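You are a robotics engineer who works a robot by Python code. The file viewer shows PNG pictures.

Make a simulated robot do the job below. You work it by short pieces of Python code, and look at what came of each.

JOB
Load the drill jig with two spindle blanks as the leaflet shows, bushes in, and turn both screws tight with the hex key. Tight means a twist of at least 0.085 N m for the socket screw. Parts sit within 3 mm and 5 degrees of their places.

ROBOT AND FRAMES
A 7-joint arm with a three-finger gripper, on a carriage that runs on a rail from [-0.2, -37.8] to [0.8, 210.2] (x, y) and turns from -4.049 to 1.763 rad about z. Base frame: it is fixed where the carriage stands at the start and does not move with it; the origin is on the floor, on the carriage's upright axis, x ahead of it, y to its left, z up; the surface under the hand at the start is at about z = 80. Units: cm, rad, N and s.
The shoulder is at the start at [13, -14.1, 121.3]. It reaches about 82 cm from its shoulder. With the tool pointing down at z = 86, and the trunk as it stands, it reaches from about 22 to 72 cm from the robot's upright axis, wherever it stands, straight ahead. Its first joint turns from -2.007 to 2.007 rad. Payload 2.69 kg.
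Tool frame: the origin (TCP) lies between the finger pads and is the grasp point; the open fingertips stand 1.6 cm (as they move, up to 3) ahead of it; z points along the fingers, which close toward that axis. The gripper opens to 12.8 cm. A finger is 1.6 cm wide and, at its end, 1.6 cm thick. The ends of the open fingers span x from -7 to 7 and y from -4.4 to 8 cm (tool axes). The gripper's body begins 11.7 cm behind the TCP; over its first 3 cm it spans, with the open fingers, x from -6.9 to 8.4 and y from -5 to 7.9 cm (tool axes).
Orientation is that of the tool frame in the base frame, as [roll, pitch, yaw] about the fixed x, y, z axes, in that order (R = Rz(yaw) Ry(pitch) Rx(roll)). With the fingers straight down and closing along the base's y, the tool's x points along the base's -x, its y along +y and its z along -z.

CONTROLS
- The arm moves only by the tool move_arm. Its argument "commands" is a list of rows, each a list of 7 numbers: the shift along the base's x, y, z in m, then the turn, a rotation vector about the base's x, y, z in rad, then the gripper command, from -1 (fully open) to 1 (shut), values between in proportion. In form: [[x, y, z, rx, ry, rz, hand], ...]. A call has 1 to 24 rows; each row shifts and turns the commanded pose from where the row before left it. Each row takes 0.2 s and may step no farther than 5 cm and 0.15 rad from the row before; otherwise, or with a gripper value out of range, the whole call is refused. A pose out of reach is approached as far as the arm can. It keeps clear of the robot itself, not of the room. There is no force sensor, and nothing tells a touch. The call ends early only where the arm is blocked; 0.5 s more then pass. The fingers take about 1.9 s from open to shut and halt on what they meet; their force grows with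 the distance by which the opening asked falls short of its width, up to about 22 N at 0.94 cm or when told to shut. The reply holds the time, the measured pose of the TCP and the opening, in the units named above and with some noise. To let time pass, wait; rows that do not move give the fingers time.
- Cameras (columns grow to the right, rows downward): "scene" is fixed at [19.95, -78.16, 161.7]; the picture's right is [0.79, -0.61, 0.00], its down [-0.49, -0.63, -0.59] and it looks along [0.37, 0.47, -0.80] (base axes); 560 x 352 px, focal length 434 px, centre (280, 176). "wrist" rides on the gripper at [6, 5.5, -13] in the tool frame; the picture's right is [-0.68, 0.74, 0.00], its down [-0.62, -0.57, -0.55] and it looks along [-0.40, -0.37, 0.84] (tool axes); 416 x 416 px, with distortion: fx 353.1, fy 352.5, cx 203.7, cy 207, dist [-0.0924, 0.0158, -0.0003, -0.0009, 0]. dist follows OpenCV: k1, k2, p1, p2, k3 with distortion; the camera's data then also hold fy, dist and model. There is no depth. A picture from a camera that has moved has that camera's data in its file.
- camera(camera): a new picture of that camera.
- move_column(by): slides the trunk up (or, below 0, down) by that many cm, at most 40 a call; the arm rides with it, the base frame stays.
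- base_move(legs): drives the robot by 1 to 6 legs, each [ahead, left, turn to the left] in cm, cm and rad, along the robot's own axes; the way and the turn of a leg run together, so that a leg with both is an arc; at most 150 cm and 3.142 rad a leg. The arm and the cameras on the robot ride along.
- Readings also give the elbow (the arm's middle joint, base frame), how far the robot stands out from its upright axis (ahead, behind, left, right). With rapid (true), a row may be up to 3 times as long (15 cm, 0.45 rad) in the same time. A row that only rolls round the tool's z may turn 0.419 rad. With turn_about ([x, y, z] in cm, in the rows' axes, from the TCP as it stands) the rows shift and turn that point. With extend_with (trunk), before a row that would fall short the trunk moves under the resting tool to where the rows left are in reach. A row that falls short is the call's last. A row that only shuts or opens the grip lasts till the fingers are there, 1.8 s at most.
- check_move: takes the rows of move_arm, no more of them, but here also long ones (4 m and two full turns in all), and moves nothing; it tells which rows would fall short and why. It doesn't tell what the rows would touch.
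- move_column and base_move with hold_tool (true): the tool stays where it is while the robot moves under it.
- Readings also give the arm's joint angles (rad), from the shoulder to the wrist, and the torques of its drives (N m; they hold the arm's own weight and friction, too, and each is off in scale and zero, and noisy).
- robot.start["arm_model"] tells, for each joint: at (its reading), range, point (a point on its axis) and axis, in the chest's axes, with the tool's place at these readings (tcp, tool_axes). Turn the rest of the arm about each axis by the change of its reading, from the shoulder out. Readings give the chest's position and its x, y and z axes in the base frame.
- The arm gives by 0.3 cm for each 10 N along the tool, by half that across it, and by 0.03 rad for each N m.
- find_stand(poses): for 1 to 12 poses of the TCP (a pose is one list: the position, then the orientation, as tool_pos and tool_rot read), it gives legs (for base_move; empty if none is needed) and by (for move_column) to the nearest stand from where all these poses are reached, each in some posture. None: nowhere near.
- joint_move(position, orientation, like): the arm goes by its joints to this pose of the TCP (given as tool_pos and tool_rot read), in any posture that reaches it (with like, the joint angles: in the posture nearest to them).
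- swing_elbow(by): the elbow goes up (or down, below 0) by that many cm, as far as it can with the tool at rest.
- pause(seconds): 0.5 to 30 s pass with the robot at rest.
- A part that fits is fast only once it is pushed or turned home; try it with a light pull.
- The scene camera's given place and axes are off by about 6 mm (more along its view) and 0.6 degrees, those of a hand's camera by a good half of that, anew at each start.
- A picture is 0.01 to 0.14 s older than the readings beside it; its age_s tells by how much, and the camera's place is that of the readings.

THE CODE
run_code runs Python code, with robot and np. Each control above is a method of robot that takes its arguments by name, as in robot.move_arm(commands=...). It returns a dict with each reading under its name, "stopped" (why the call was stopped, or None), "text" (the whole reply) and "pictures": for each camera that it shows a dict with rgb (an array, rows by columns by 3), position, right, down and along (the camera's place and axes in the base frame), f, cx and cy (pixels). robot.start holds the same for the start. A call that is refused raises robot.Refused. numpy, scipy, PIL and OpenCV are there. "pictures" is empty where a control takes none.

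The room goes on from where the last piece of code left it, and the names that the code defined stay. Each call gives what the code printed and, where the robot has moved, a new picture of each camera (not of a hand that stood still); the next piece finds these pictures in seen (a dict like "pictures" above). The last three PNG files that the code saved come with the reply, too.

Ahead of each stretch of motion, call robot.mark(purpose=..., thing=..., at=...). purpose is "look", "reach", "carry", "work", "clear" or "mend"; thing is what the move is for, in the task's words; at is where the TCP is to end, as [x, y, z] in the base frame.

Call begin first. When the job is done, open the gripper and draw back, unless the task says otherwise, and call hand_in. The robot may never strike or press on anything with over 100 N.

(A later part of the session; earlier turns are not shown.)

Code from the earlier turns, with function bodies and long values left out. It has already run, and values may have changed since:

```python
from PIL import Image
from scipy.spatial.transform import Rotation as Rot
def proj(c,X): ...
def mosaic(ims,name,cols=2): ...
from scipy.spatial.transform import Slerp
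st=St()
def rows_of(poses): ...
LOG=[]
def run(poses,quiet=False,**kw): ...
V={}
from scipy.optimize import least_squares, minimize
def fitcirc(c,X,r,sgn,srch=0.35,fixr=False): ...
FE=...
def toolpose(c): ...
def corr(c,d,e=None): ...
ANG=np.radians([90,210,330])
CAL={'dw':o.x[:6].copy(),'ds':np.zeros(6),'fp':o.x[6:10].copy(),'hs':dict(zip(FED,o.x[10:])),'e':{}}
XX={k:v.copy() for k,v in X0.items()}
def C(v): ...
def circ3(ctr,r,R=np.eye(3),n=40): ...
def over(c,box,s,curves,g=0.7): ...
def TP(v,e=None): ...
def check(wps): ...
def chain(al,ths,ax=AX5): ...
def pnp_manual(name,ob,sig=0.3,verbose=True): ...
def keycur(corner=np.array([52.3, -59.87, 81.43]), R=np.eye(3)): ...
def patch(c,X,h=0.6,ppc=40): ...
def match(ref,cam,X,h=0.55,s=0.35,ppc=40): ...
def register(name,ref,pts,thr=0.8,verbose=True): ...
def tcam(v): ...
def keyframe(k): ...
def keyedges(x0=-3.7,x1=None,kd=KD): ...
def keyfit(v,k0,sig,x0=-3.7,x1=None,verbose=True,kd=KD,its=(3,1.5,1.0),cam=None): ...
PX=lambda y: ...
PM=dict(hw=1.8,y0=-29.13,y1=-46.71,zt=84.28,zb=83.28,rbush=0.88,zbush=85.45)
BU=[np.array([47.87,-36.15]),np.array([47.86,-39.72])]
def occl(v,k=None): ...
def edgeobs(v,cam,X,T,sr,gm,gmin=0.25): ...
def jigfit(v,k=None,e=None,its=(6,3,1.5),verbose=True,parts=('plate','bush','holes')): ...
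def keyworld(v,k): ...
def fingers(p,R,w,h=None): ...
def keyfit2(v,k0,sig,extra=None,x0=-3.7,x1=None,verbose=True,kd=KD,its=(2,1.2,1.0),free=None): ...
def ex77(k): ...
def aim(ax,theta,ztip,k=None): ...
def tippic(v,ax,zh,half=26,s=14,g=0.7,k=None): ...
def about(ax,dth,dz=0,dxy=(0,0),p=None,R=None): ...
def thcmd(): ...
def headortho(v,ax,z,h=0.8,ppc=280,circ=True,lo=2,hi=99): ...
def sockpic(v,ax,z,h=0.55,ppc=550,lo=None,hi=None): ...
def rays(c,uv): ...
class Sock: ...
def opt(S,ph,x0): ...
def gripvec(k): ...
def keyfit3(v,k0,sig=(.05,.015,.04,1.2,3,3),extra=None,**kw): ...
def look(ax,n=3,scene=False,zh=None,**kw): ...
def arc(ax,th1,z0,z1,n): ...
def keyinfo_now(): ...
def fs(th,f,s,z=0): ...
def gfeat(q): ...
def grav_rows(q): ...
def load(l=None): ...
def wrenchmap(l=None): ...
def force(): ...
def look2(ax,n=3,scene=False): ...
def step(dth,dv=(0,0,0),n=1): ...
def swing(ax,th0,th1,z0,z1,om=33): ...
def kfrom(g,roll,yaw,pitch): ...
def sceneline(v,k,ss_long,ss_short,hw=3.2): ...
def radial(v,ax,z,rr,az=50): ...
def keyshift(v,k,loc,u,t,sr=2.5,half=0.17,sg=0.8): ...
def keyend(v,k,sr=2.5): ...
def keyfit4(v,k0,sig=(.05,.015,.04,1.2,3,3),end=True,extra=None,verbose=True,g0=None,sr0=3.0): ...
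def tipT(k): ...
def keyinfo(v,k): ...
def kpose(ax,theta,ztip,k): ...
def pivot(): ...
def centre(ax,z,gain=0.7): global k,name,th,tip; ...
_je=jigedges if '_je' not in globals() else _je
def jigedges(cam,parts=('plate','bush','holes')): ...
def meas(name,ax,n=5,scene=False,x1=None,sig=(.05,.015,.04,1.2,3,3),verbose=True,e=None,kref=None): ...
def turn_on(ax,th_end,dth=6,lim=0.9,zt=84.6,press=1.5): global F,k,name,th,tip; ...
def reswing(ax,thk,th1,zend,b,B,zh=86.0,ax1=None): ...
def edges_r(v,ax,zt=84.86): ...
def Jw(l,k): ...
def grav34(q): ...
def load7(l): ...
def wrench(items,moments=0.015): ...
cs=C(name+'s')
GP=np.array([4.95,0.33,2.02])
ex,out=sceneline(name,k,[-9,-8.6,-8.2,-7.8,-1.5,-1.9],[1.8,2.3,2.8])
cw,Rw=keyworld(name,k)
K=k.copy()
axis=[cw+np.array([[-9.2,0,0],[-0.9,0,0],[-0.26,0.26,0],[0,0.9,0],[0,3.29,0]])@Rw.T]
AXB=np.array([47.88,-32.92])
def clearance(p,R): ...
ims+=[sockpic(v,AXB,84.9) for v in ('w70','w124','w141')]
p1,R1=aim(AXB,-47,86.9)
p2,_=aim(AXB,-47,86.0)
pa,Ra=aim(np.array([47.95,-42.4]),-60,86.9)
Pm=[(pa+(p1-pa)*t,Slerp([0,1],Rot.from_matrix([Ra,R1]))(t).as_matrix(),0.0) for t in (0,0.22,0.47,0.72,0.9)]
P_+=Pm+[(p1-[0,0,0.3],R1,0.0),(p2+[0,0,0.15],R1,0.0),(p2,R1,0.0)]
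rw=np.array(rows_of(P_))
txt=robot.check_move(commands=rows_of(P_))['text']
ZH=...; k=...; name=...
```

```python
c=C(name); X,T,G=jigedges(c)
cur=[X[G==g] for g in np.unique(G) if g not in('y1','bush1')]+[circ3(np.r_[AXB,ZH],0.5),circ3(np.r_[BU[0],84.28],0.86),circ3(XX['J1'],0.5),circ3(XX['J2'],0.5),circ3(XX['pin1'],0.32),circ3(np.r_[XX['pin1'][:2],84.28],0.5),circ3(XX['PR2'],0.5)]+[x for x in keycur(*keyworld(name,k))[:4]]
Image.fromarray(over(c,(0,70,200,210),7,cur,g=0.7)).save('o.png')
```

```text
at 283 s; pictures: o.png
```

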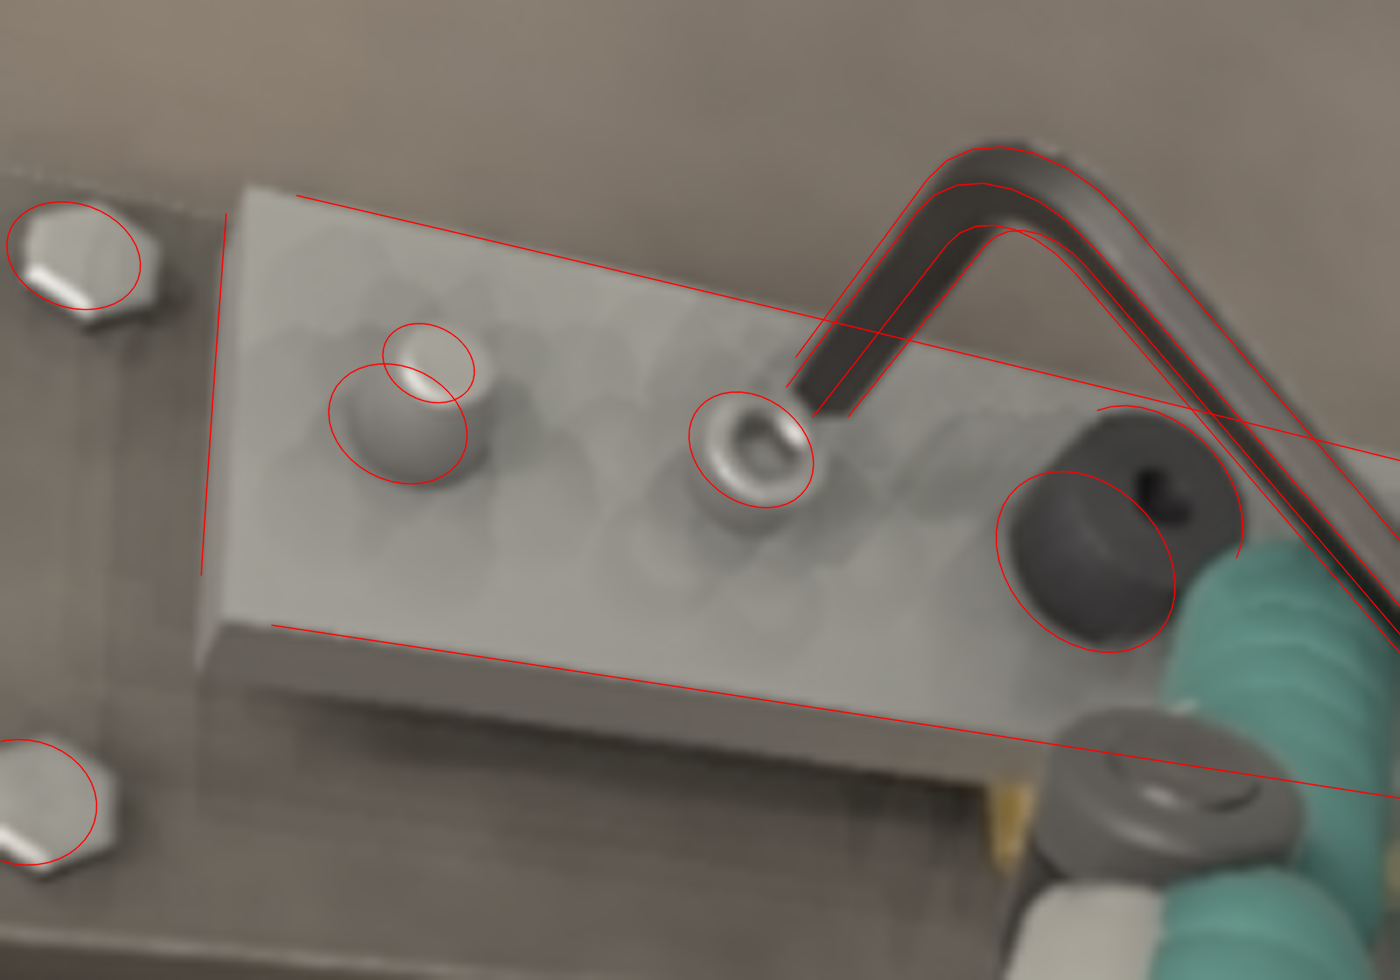

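```python
def jigedges(cam,parts=('plate','bush','holes')):
    X,T,G=_je(cam,parts); o=cam['position']; keep=np.ones(len(X),bool)
    if 49.3<o[0]<56: keep&=G!='x+1'
    if 42.5<o[0]<46.3: keep&=G!='x-1'
    if o[1]>PM['y0']-0.5: keep&=G!='y0'
    return X[keep],T[keep],G[keep]
def jigfit(v,k=None,e=None,its=(6,3,1.5),verbose=True,parts=('plate','bush','holes')):
    c=V[v]; p,R=toolpose(c); e0=np.r_[(c['tp']-p)/2,Rot.from_matrix(c['tR']@R.T).as_rotvec()/3]; e=e0.copy() if e is None else e.copy(); gm=occl(v,k); pts={}
    for it,sr in enumerate(its):
        cam=corr(c,CAL['dw'],e); X,T,G=jigedges(cam,parts); idx,ob,nn,wt=edgeobs(v,cam,X,T,sr,gm)
        if it<2:
            pts={}
            for nm in ('J1','J2','J3','J4','K1','K2','PR2','pin1'):
                if (XX[nm]-cam['position'])@cam['along']<0.72*np.linalg.norm(XX[nm]-cam['position']): continue
                ring=proj(cam,circ3(XX[nm],FE[nm][0]))
                if ring.min()<1.5 or ring.max()>414 or gm[ring[:,1].astype(int),ring[:,0].astype(int)].any(): continue
                Cc,r_,s_=fitcirc(cam,XX[nm],*FE[nm],srch=0.2 if it==0 else 0.1)
                if s_>2.0 and abs(r_-FE[nm][0])<0.06 and np.linalg.norm(Cc-XX[nm])<0.3: pts[nm]=proj(cam,Cc)[0]
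        def f(e):
            cm=corr(c,CAL['dw'],e)
            return np.r_[((proj(cm,X[idx])-ob)*nn).sum(1)*wt/0.5,np.ravel([proj(cm,XX[nm])[0]-u for nm,u in pts.items()])/0.25,(e-e0)[:3]/0.15,(e-e0)[3:]/0.004]
        o=least_squares(f,e,loss='soft_l1',f_scale=0.7); e=o.x
    CAL['e'][v]=e; p,R=TP(v); res=o.fun[:len(idx)]*0.5/wt
    if verbose: print(v,'at',p,'e',e.round(3).tolist(),{str(g):(int((G[idx]==g).sum()),round(float(np.median(res[G[idx]==g])),2)) for g in np.unique(G[idx])},{nm:(proj(C(v),XX[nm])[0]-u).round(1).tolist() for nm,u in pts.items()})
    return p,R
p,R=jigfit(name,k,CAL['e'][name]+[0,0.12,0,0,0,0],its=(3,2,1.5,1.2)); st.b=p-st.p; st.B=R@st.R.T
S=Sock(name,AXB,ZH); o=opt(S,45,[0.0,0.0,0.265,0.065,0.175,0.16]) ; x=o.x
print('%.2f'%o.fun,'ph %.1f dx %.3f dy %.3f a %.3f ch %.3f dep %.3f sg %.2f'%(x[0]*100,x[1],x[2],x[3],x[4],x[5]*2,x[6]*4+.05))
print('   ',[(ph,round(float(S.fit(ph,x[1],x[2],a=x[3],ch=abs(x[4]),dep=x[5]*2,sg=abs(x[6])*4+.05,cone=True)),2)) for ph in range(0,60,6)])
edges_r(name,AXB); cm=C(name)['position']; print(cm,(np.r_[AXB,ZH]-cm)/(cm[2]-ZH))
ex,out=sceneline(name,k,[-9,-8.6,-8.2,-7.8,-1.2,-1.5,-1.9],[1.8,2.3,2.8]); print(ex(k).round(1)*0.2)
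cs=C(name+'s'); cw,Rw=keyworld(name,k)
axis=[cw+np.array([[-9.2,0,0],[-0.9,0,0],[-0.26,0.26,0],[0,0.9,0],[0,3.29,0]])@Rw.T]
mosaic([over(tcam(name),(85,80,225,190),6,keycur(*keyframe(k))[:4],g=0.55),over(cs,(225,172,275,226),13,axis+fingers(*TP(name),1.16)[::2]+[circ3(np.r_[b,85.45],0.85) for b in BU],g=0.7)],'m.png',2)
mosaic(tippic(name,AXB,ZH,20,16,0.5)+[headortho(name,AXB,ZH)],'m2.png',3)
```

```text
w143 at [ 42.64 -35.43  89.89] e [-0.118, 0.202, -0.244, 0.005, -0.001, 0.001] {'BH1': (12, 0.04), 'BH2': (12, 0.12), 'BH3': (12, 0.1), 'BH4': (12, -0.0), 'bush0': (2, 0.4), 'x+1': (19, -0.07), 'x-1': (18, 0.02)} {'J2': [-0.1, 0.0], 'K1': [0.0, 0.1], 'PR2': [-0.0, -0.1], 'pin1': [0.3, 0.0]}
3.94 ph 41.5 dx 0.030 dy -0.027 a 0.288 ch 0.020 dep 0.370 sg 0.87
    [(0, 7.49), (6, 9.7), (12, 10.07), (18, 10.24), (24, 9.43), (30, 8.17), (36, 5.2), (42, 4.98), (48, 4.66), (54, 5.99)]
w143 bottom edge r 0.396 (contrast 17.7)  top edge r 0.427
[ 37.7  -26.64 101.01] [ 0.63 -0.39 -1.  ]
[ 0.86  0.92  0.84  1.28 -0.72 -0.9  -1.08 -0.84 -1.24 -1.42]
at 283 s; pictures: m.png, m2.png
```

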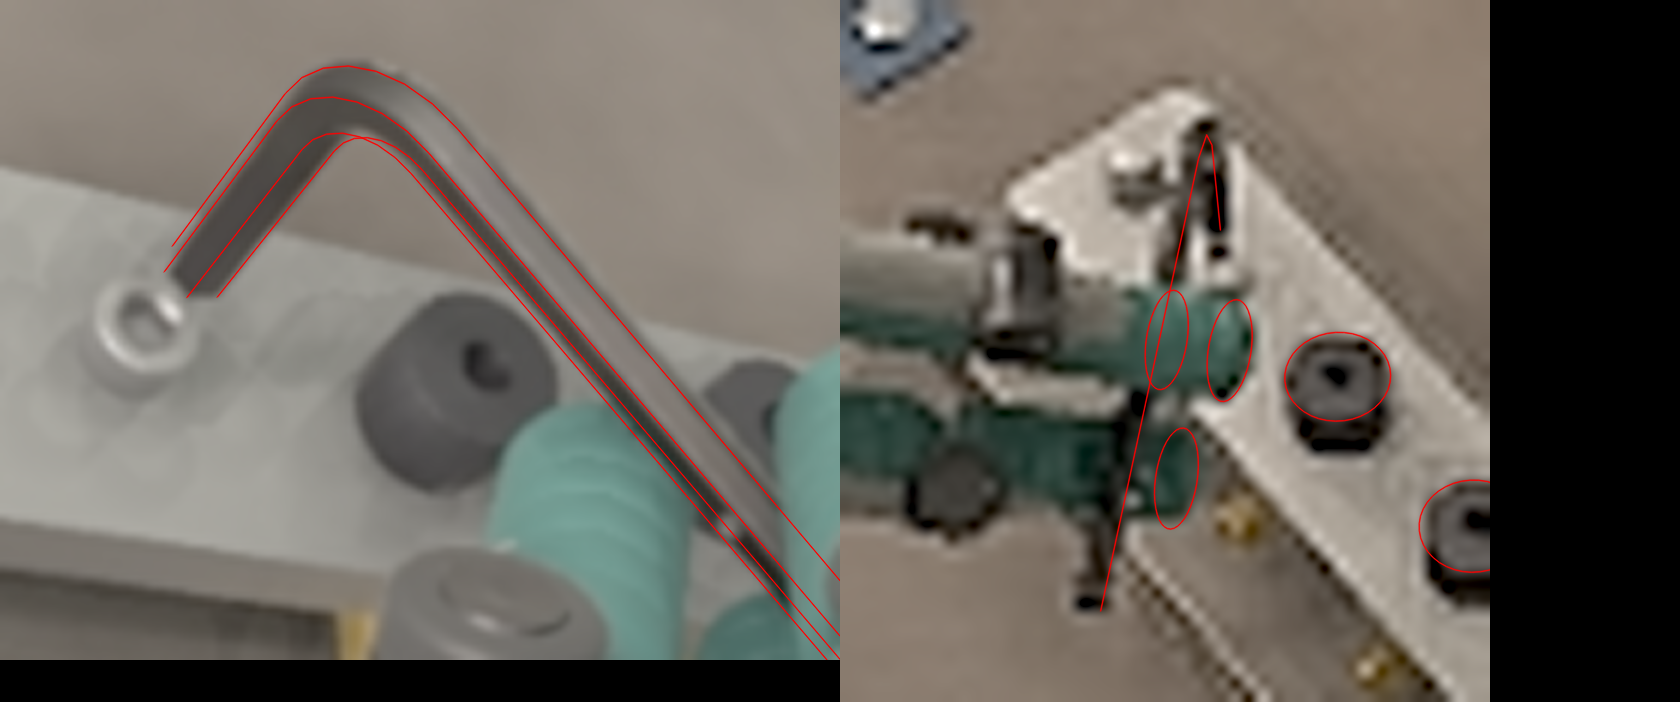

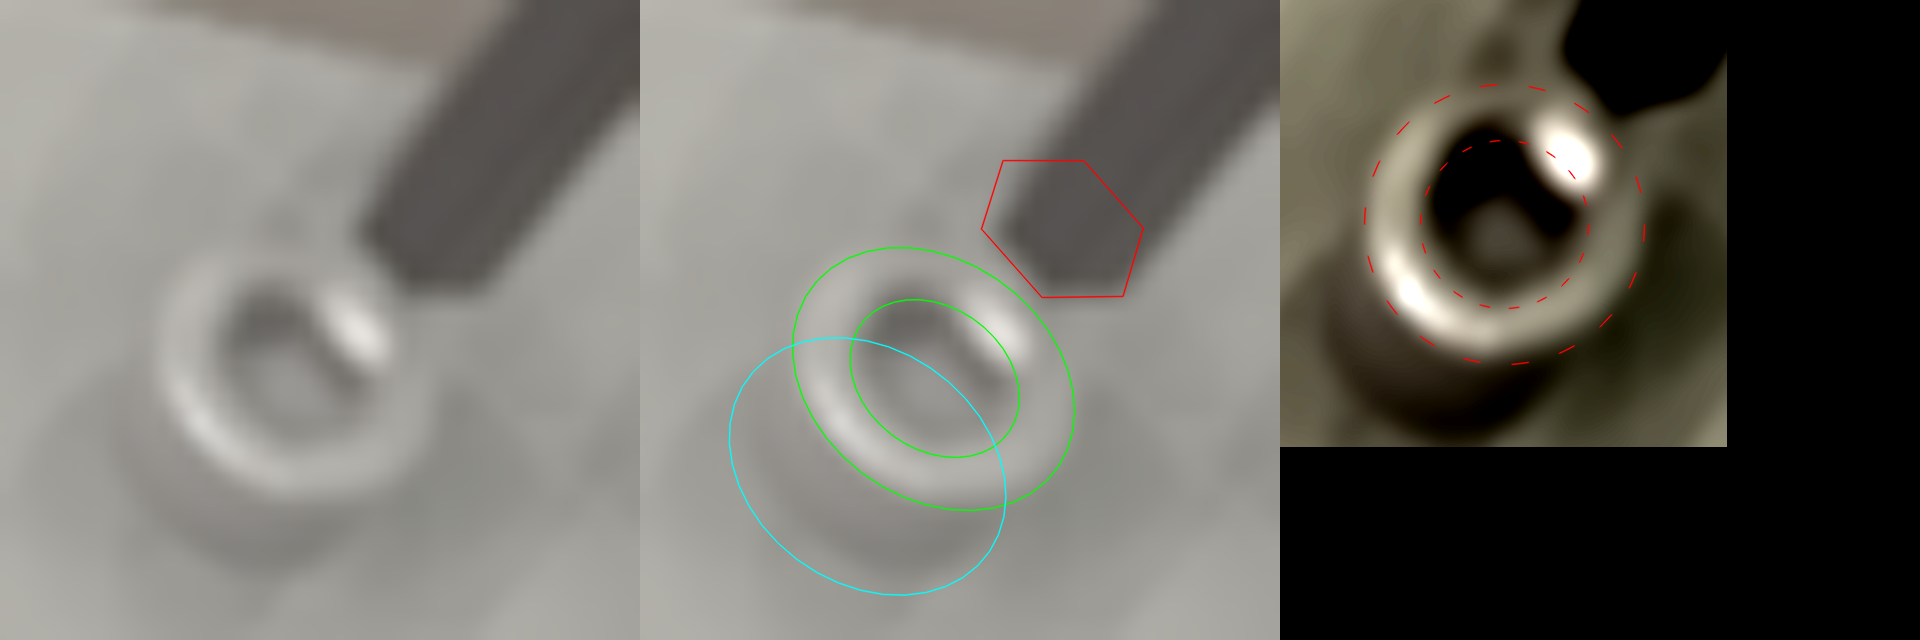

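```python
AXB=np.array([47.88,-32.928]); ZH=84.965; GP=np.array([4.98,0.33,1.92])
k=keyfit4(name,K,(.05,.015,.04,1.2,3,3)); K=k.copy(); V[name]['k']=k; tip,th,Rw=keyinfo(name,k); print(tip,th,Rw[:,1],st.b)
robot.mark(purpose='work',thing='hex key in the near screw',at=[float(x) for x in kpose(AXB,-46.5,84.65,K)[0].round(1)])
p1,R1=aim(AXB,-46.5,ZH+0.17); d=p1-st.p
r=run([(st.p+d*[.7,.7,.4],R1,0.0),(st.p+d*[1,1,.8],R1,0.0),(p1,R1,0.0)],quiet=True)
name,k,tip,th=look(AXB,n=6,sig=(.05,.015,.04,0.2,3,3),x1=2.6)
mosaic(tippic(name,AXB,ZH,20,16,0.5)+[headortho(name,AXB,ZH)],'m.png',3)
```

```text
w143 k [4.79, 0.4, 3.25, 29.24, 13.84, 6.92] grip [4.97, 0.33, 1.93] tip [4.402, -2.478, 4.805] res [0.0, 0.1, 0.1, -0.0, -0.1, -0.0, -0.0, 0.0, 0.0, -0.0, 0.0, 0.0]
[ 47.82 -32.91  86.06] -46.54323890076057 [ 0. -0. -1.] [-0.12  0.07  0.1 ]
w144 th cmd -46.9 key -46.8 | tip z 85.11 fwd 0.111 side -0.111 (on top: 0.220 -0.081) | lean f 0.002 s -0.000 | dk [0.0, 0.18, 0.07] b [-0.14, -0.08, 0.07] read [0.03, -0.21, 0.25] tq [1.14, -0.51, 0.08] w 1.15
at 284 s; pictures: scene, wrist, m.png
```

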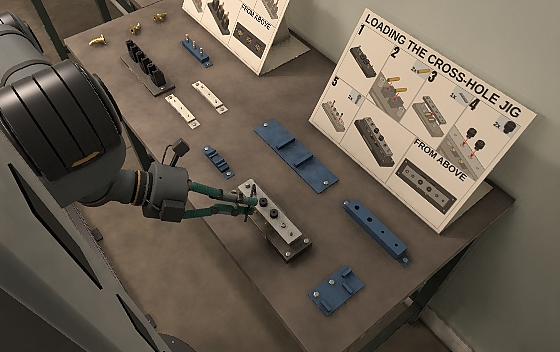

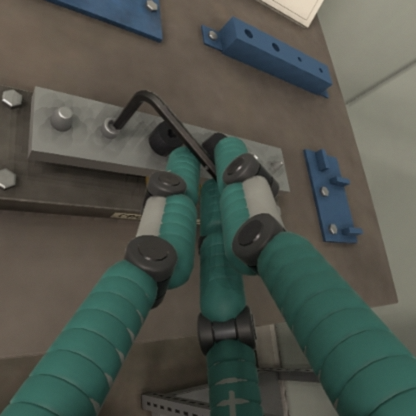

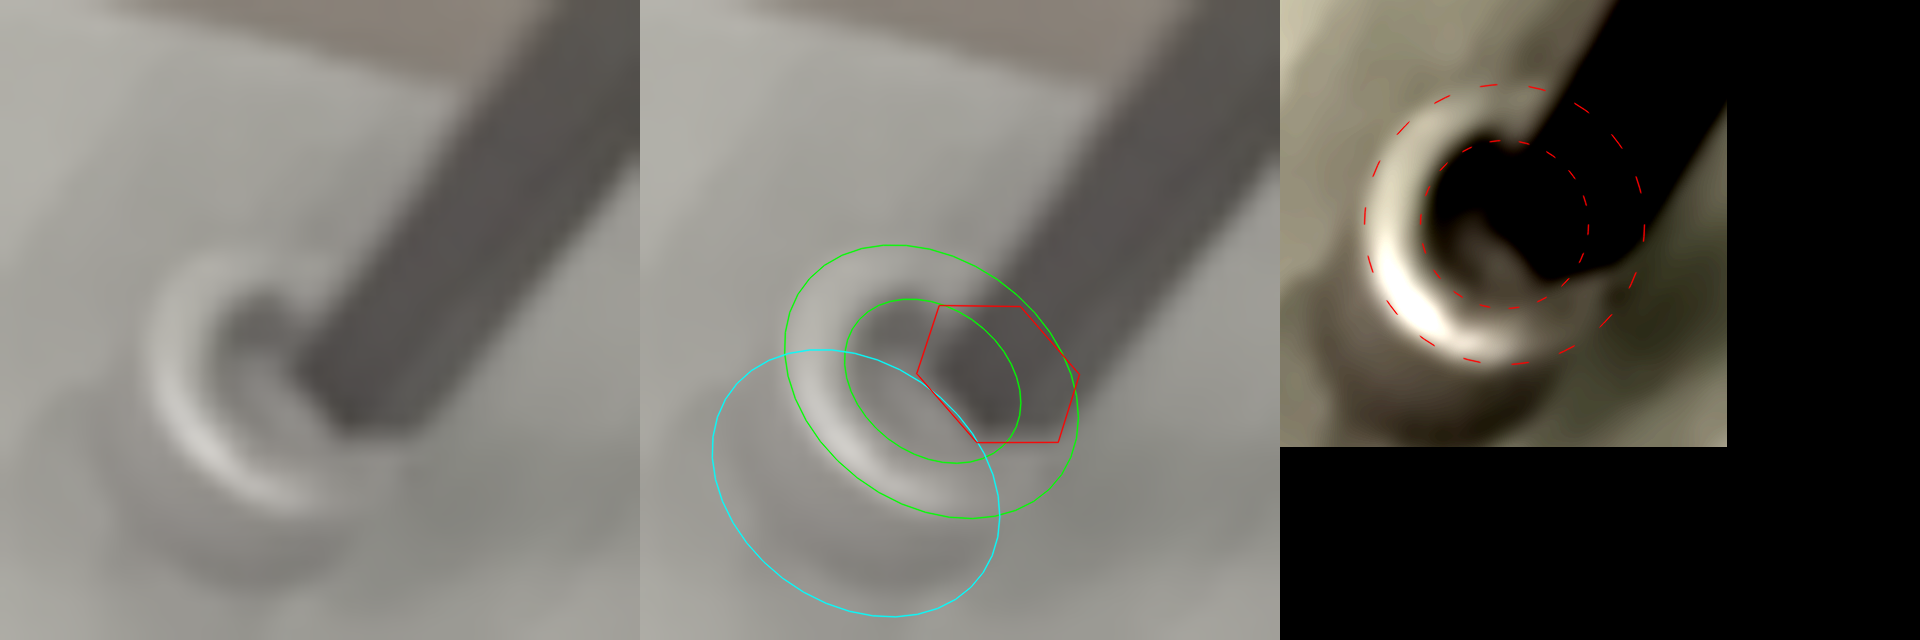

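```python
AXB_=AXB+[0,0.02]
centre(AXB_,ZH+0.02,0.72)
mosaic(tippic(name,AXB,ZH,20,16,0.5)+[headortho(name,AXB,ZH)],'m.png',3)
```

```text
w145 th cmd -46.9 key -46.9 | tip z 84.99 fwd -0.004 side -0.026 (on top: 0.017 -0.020) | lean f 0.002 s 0.002 | dk [0.0, 0.29, 0.01] b [-0.17, -0.04, 0.07] read [-0.07, -0.08, 0.23] tq [1.17, -0.34, 0.03] w 1.15
   moved [0.003, 0.127, -0.122] F [-0.0, 0.7, -0.1] [0.06, 0.18, -0.0]
at 284 s; pictures: scene, wrist, m.png
```

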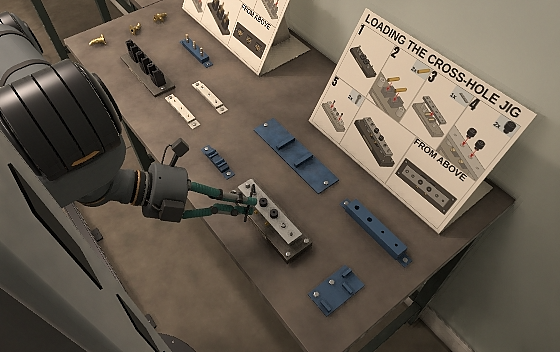

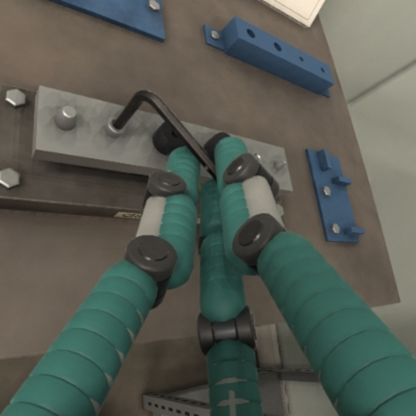

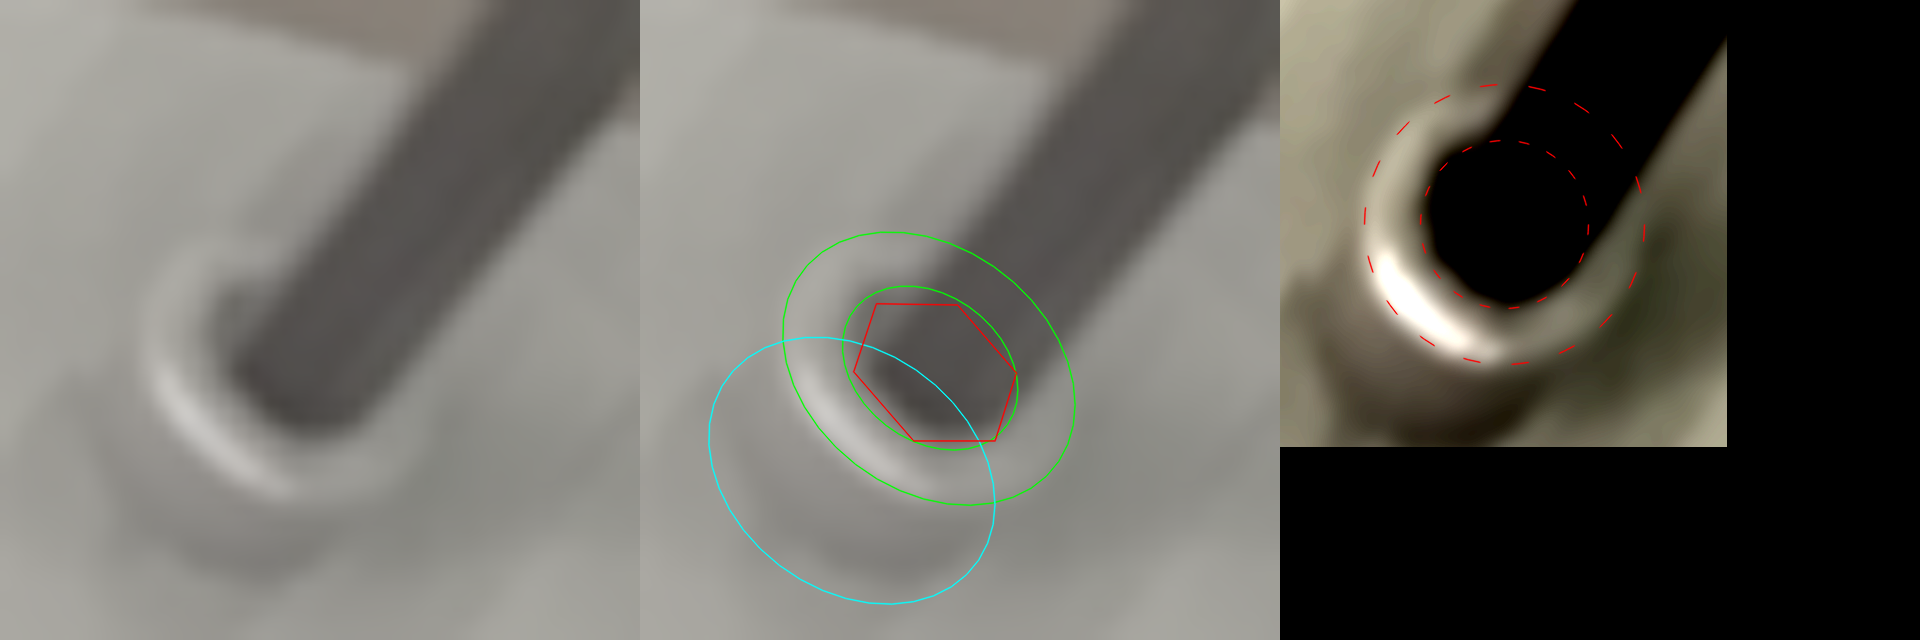

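```python
d=fs(th,-0.005,0.025,-0.2)
r=run([(st.p+d*[1,1,0.4],st.R,0.0),(st.p+d,st.R,0.0)],quiet=True)
K=np.r_[k]; KL=[K.copy()]; name,k,tip,th,F=look2(AXB,n=5)
mosaic(tippic(name,AXB,ZH,20,16,0.5)+[headortho(name,AXB,ZH)],'m.png',3)
```

```text
w146 cmd -47.2 key -46.9 | z 84.74 fwd -0.02 side 0.04 | yaw 0.04 pitch 0.06 | b [-0.15, -0.02, 0.03] F [0.0, -0.1, -0.0] load [-0.01, -0.02, 0.01] w 1.15
at 285 s; pictures: scene, wrist, m.png
```

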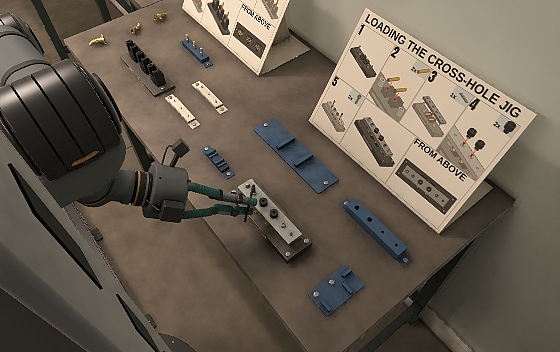

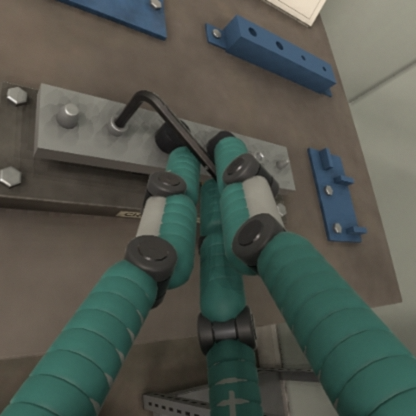

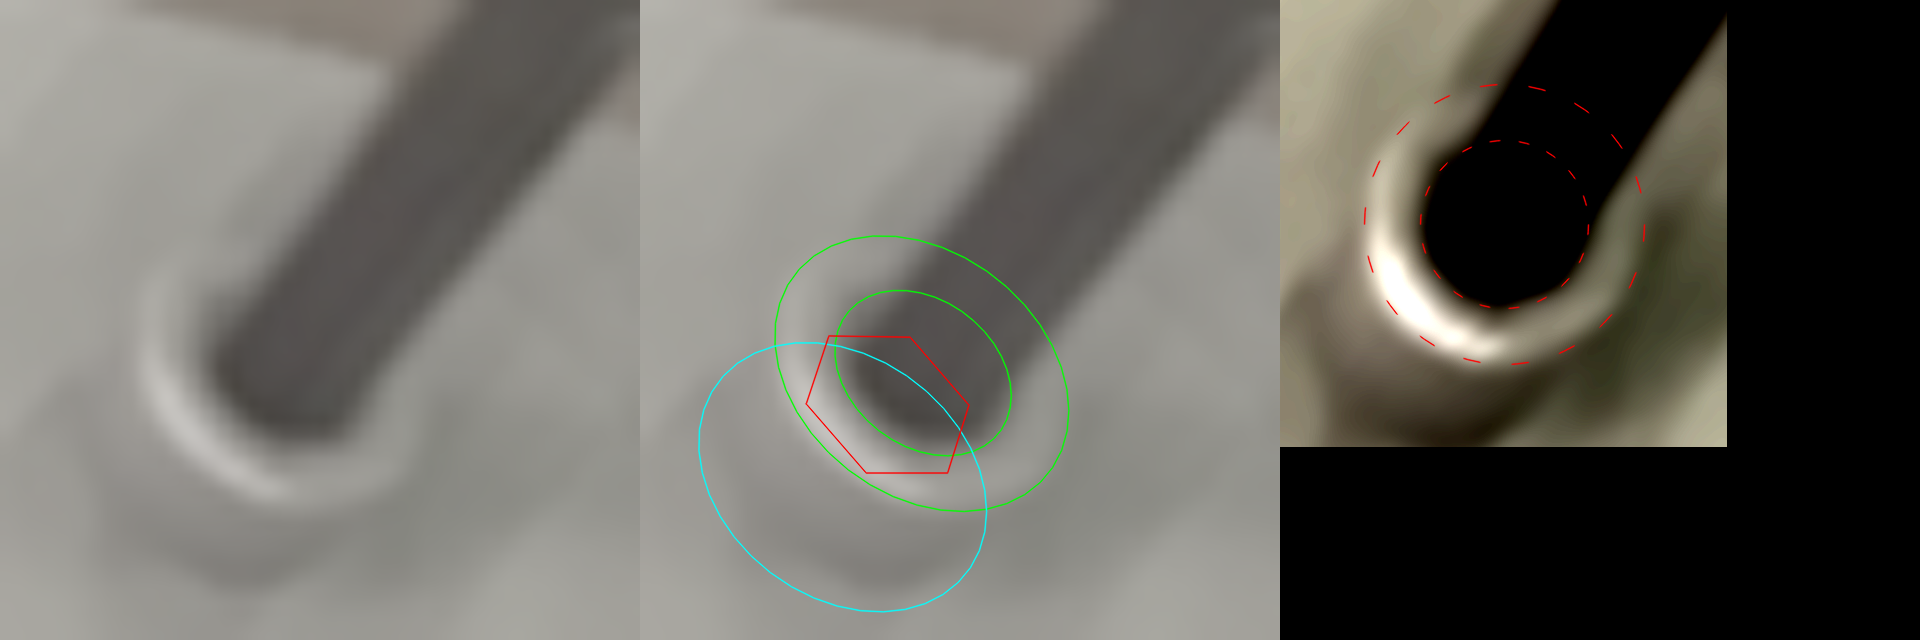

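```python
HIST=[]
def look3(ax,n=3):
    global name,k,tip,th,F,Wr
    name,k,tip,th,F=look2(ax,n); V[name]['log']=LOG[-1]; Wr,s=wrench([(LOG[-1],k)]); HIST.append((LOG[-1],k,th))
    print('      wrench: fwd %.1f side %.1f up %.1f T %.2f'%tuple(Wr),'ze %.2f'%(tip[2]+1.4*(tip[:2]-ax)@fs(th,1,0)[:2]))
def segment(ax,dth,dz=0.0,press=0.8,fgain=0.01):
    n=int(np.ceil(abs(dth)/7.0)); dv=fs(thcmd(),np.clip(Wr[0]*fgain,-.04,.04),np.clip(Wr[1]*0.014,-.06,.06),np.clip((Wr[2]-press)*0.012,-0.03,0.03)+dz+dth/3600)
    r=run(step(dth,dv,n),quiet=True); look3(ax); return r
def stroke(ax,th_end,seg=19,dz0=0.0):
    first=True
    while thcmd()>th_end+1:
        left=thcmd()-th_end; d=left/np.ceil(left/(seg+1.5)); yp=KL[0][4]
        r=segment(ax,-d,dz0 if first else 0); first=False
        if r['stopped'] or k[4]-yp<-1.5 or abs(Wr[1])>6 or (Wr[0]>2.0 and Wr[3]>0.1) or Wr[0]>3: print('halt'); return False
    return True
Wr=np.zeros(4); PIV=0.0
print(robot.check_move(commands=rows_of(step(-75,n=12)))['text'][:120],robot.check_move(commands=rows_of(step(-79,n=12)))['text'][:120])
stroke(AXB,-121,19,-0.05)
print(st.last['joint angles'])
mosaic(tippic(name,AXB,ZH,20,16,0.5)+[headortho(name,AXB,ZH)],'m.png',3)
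```

```text
every row is in reach would fall short: row 12 (row 12: joint 5 at its end (1 is at the shoulder); short by 0.7 cm and 0.087 rad; another post
w147 cmd -65.6 key -64.6 | z 84.75 fwd -0.07 side 0.03 | yaw -1.14 pitch -0.60 | b [-0.16, -0.05, 0.05] F [0.0, 0.6, 0.3] load [0.06, 0.16, -0.03] w 1.15
      wrench: fwd 0.1 side 0.5 up 0.4 T 0.01 ze 84.65
w148 cmd -84.1 key -83.4 | z 84.74 fwd -0.03 side 0.02 | yaw -0.73 pitch 0.27 | b [-0.14, -0.07, 0.14] F [-0.3, -2.2, -2.2] load [-0.24, -0.96, 0.08] w 1.15
      wrench: fwd -0.2 side -1.5 up -2.9 T -0.17 ze 84.70
w149 cmd -102.5 key -102.9 | z 84.68 fwd -0.03 side 0.04 | yaw 0.19 pitch 0.07 | b [-0.1, 0.02, 0.09] F [0.4, -2.1, 1.7] load [-0.59, 0.09, -0.06] w 1.15
      wrench: fwd 0.5 side -1.9 up 1.5 T -0.07 ze 84.63
w150 cmd -121.0 key -121.4 | z 84.65 fwd -0.10 side 0.05 | yaw 0.65 pitch 0.43 | b [-0.02, 0.04, 0.06] F [0.0, -1.4, -0.2] load [-0.45, -0.29, -0.02] w 1.2
      wrench: fwd -0.2 side -1.2 up -0.4 T -0.13 ze 84.51
[-1.08, 0.599, 1.573, 1.178, 2.861, -1.616, 1.888]
at 290 s; pictures: scene, wrist, m.png
```

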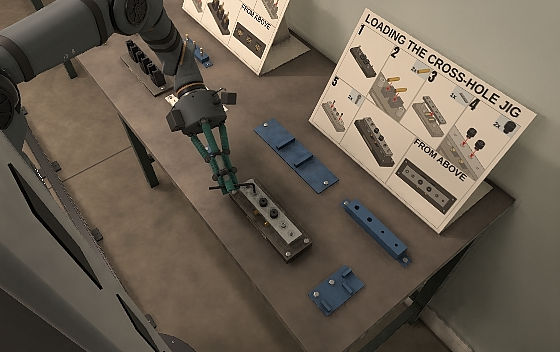

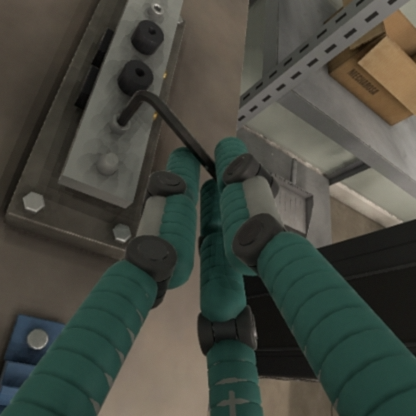

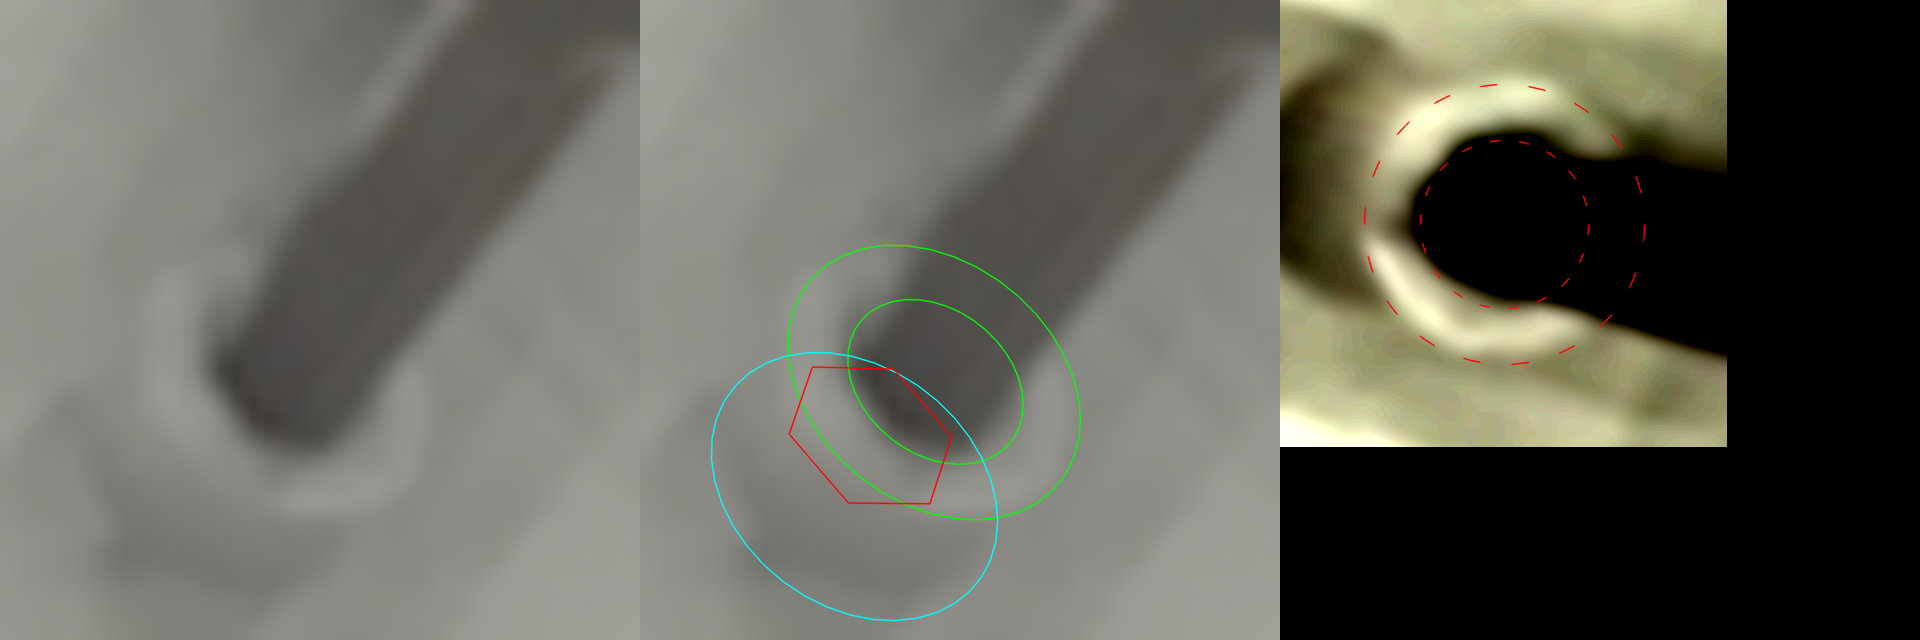

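```python
def ease_and_swing(ax,back,th1,zend,b,B,zh=86.0,ax1=None):
    E=step(back,fs(thcmd(),np.clip(Wr[0]*0.012,-.05,.05),np.clip(Wr[1]*0.014,-.05,.05),0.04)); keep=(st.p,st.R)
    st.p,st.R=E[0][0],E[0][1]; P0=[(st.p+[0,0,0.2],st.R,0.0)]; P=reswing(ax,None,th1,zend,b,B,zh,ax1); st.p,st.R=keep
    P[0]=(P[0][0]+[0,0,0.1],P[0][1],0.0)
    return E+P0+P
thk=th; K=KL[0].copy(); ZH=84.945
BB=(np.array([-0.2,-0.04,0.06]),TP('w146')[1]@V['w146']['cR'].T)
P_=ease_and_swing(AXB,2.0,thk+123.5,ZH+0.3,*BB)
txt=robot.check_move(commands=rows_of(P_[:24]))['text']; print(len(P_),txt,check([(a,b) for a,b,_ in P_[3::2]]),np.linalg.norm(np.array(rows_of(P_))[:,3:6],axis=1).max())
```

```text
27 every row is in reach every row is in reach 0.11648460232409982
at 290 s; pictures: scene, wrist
```

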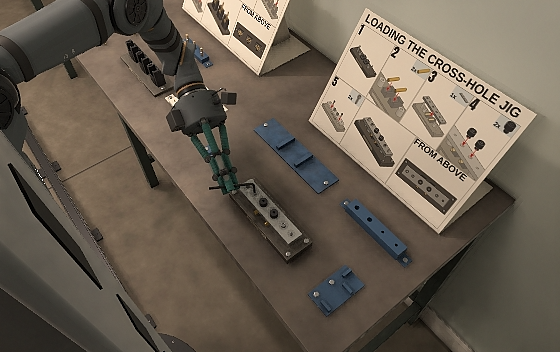

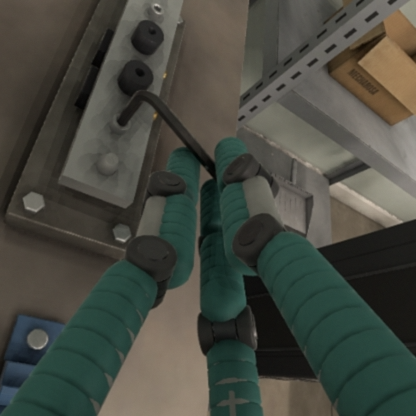

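```python
robot.mark(purpose='work',thing='hex key in the near screw',at=[float(x) for x in kpose(AXB,thk+123.5,84.65,K)[0].round(1)])
r=run(P_); name,k,tip,th=look(AXB,n=6,scene=True); print(r['chest position'],load7(LOG[-1]).round(2)); edges_r(name,AXB)
mosaic(tippic(name,AXB,ZH,20,16,0.5)+[headortho(name,AXB,ZH)],'m.png',3)
```

```text
t 295.6 pos [46.57, -38.76, 89.2] cmd [ 46.57 -38.48  89.01] rot err [-0.005, -0.004, 0.004] w 1.17 stop None
  q [-0.796, 2.068, 1.497, 2.073, -1.047, -1.306, 1.593] tq [0.43, -0.27, -11.68, 2.23, -0.68, -1.51, -0.02]
w151 th cmd 1.8 key 2.0 | tip z 85.30 fwd 0.229 side -0.226 (on top: 0.505 -0.148) | lean f 0.033 s 0.003 | dk [1.64, -0.24, 0.17] b [-0.09, -0.28, 0.09] read [-0.0, -0.28, 0.19] tq [-0.68, -1.51, -0.02] w 1.17
[-0.12, -37.22, 126.46] [-0.15 -0.25 -0.64 -0.14  0.09 -0.04 -0.06]
w151 bottom edge r 0.401 (contrast 37.0)  top edge r 0.423
at 296 s; pictures: scene, wrist, m.png
```

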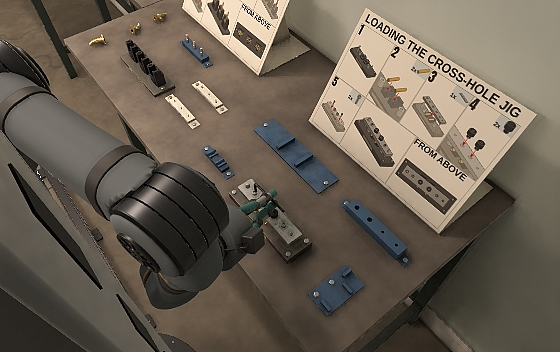

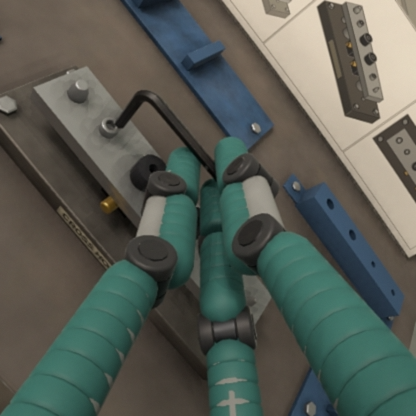

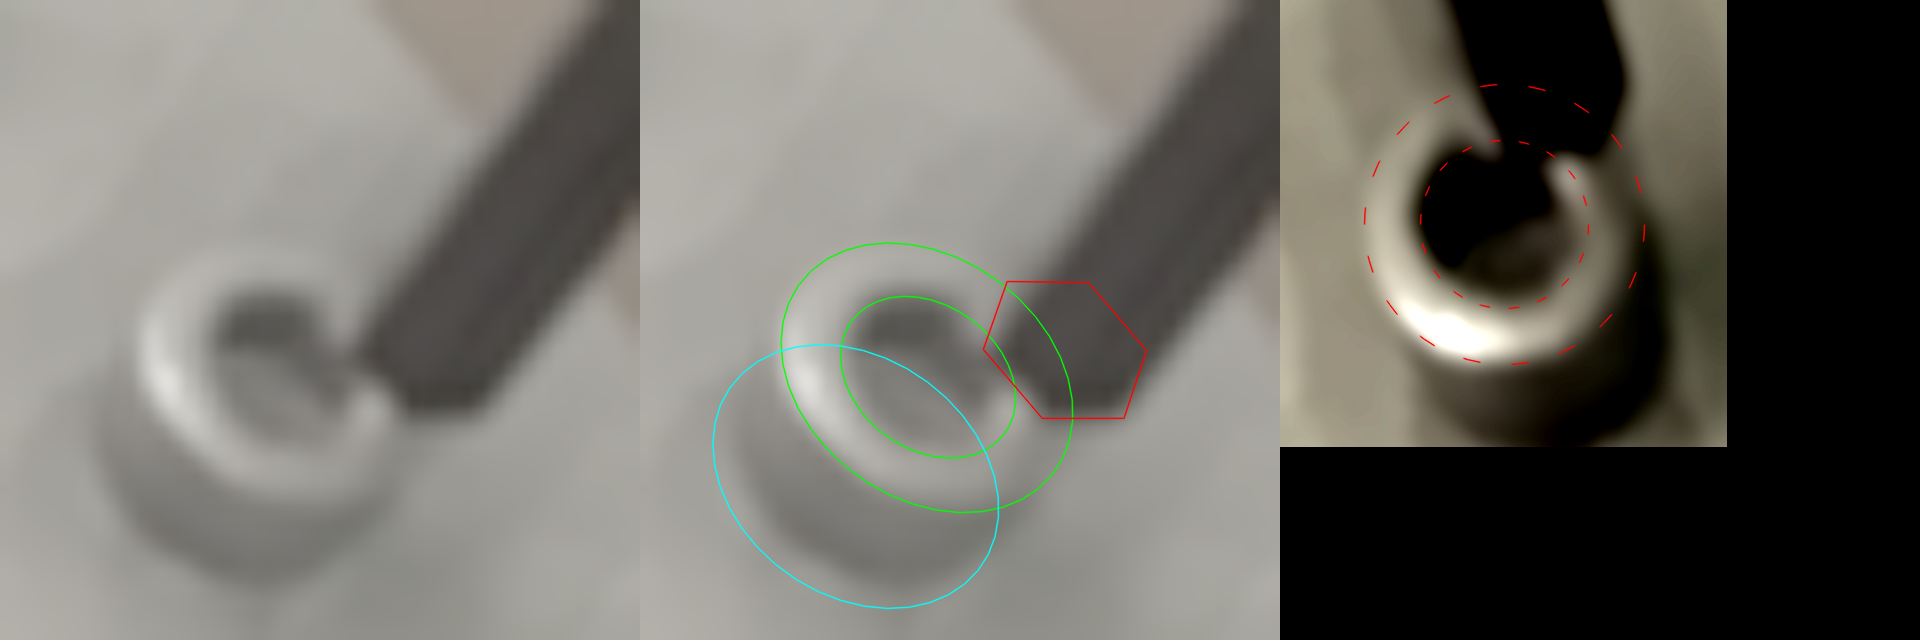

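```python
K=k.copy(); ZH=84.955
print(robot.check_move(commands=rows_of(step(-123,n=20)))['text'][:150], clearance(*kpose(AXB,-5,84.68,K)))
centre(AXB+[0,0.02],ZH+0.07,0.8)
mosaic(tippic(name,AXB,ZH,20,16,0.5)+[headortho(name,AXB,ZH)],'m.png',3)
```

```text
every row is in reach (np.float64(0.28590006808197016), np.float64(85.73334503825842))
w152 th cmd 1.8 key 2.2 | tip z 84.96 fwd 0.021 side -0.043 (on top: 0.023 -0.043) | lean f 0.031 s 0.006 | dk [-0.0, -0.18, -0.14] b [-0.09, -0.27, 0.01] read [0.08, -0.23, 0.17] tq [-0.66, -1.71, -0.05] w 1.17
   moved [-0.189, 0.191, -0.273] F [-0.1, 1.0, -0.4] [0.12, -0.24, -0.09]
at 297 s; pictures: scene, wrist, m.png
```

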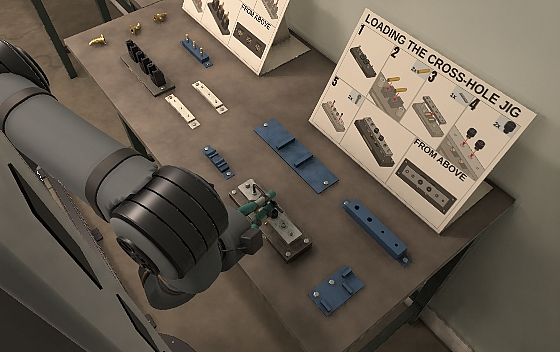

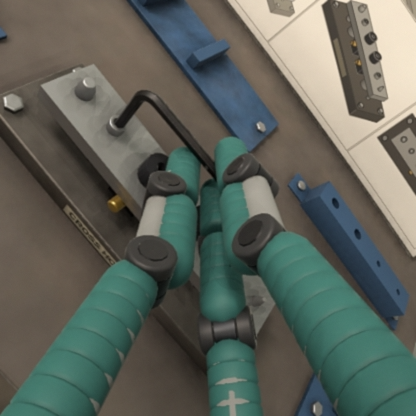

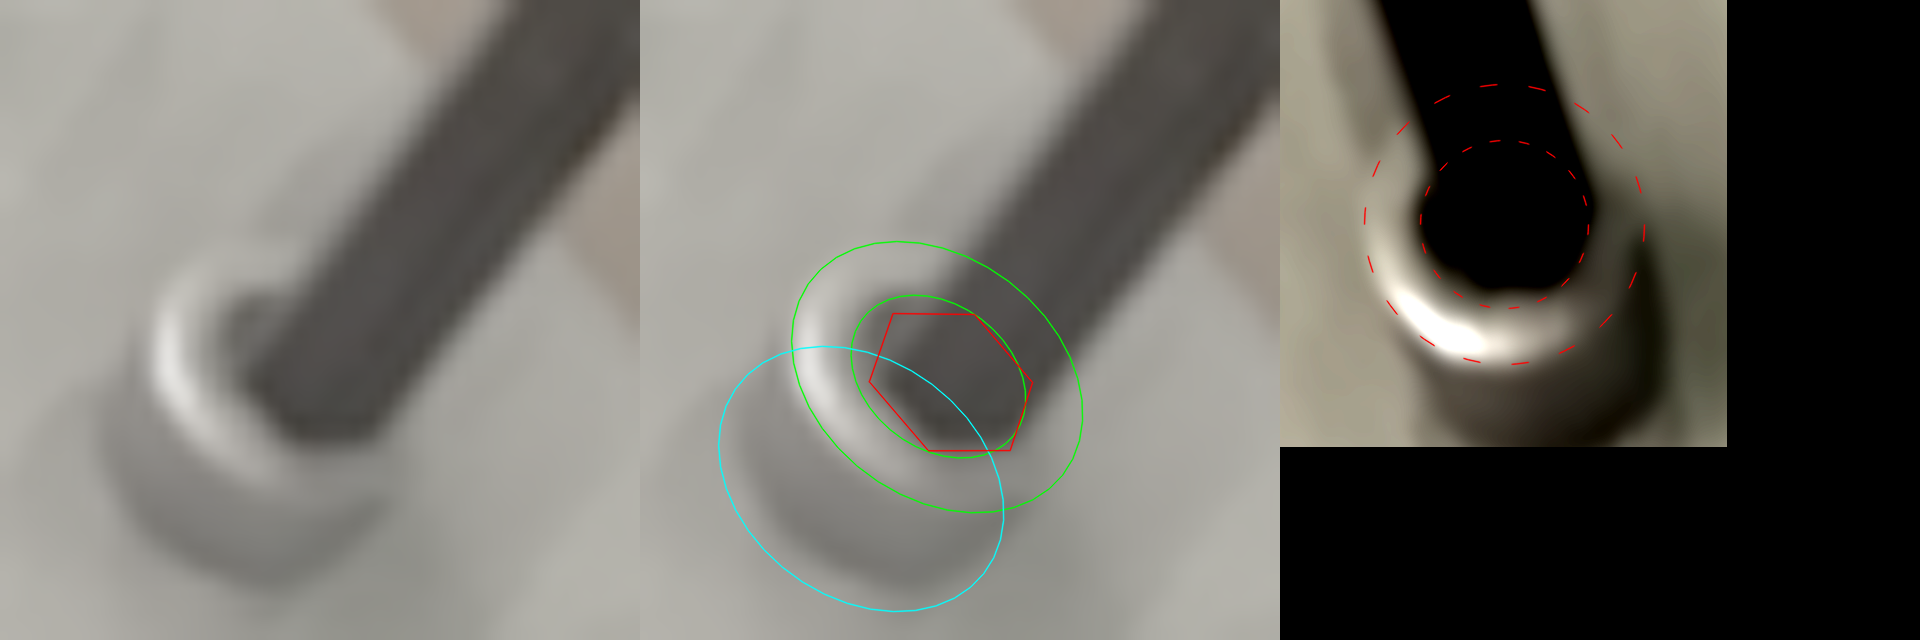

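```python
d=fs(th,-0.02,0.06,-0.2)
r=run([(st.p+d*[1,1,0.1],st.R,0.0),(st.p+d*[1,1,0.5],st.R,0.0),(st.p+d,st.R,0.0)],quiet=True)
K=np.r_[k]; KL=[K.copy()]; look3(AXB,n=5)
mosaic(tippic(name,AXB,ZH,20,16,0.5)+[headortho(name,AXB,ZH)],'m.png',3)
```

```text
w153 cmd 2.0 key 2.1 | z 84.91 fwd 0.02 side 0.08 | yaw 0.11 pitch 0.01 | b [-0.1, -0.23, 0.15] F [0.0, 0.2, 0.2] load [0.06, 0.04, -0.03] w 1.17
      wrench: fwd -2.4 side -1.0 up 1.8 T -0.02 ze 84.94
at 297 s; pictures: scene, wrist, m.png
```

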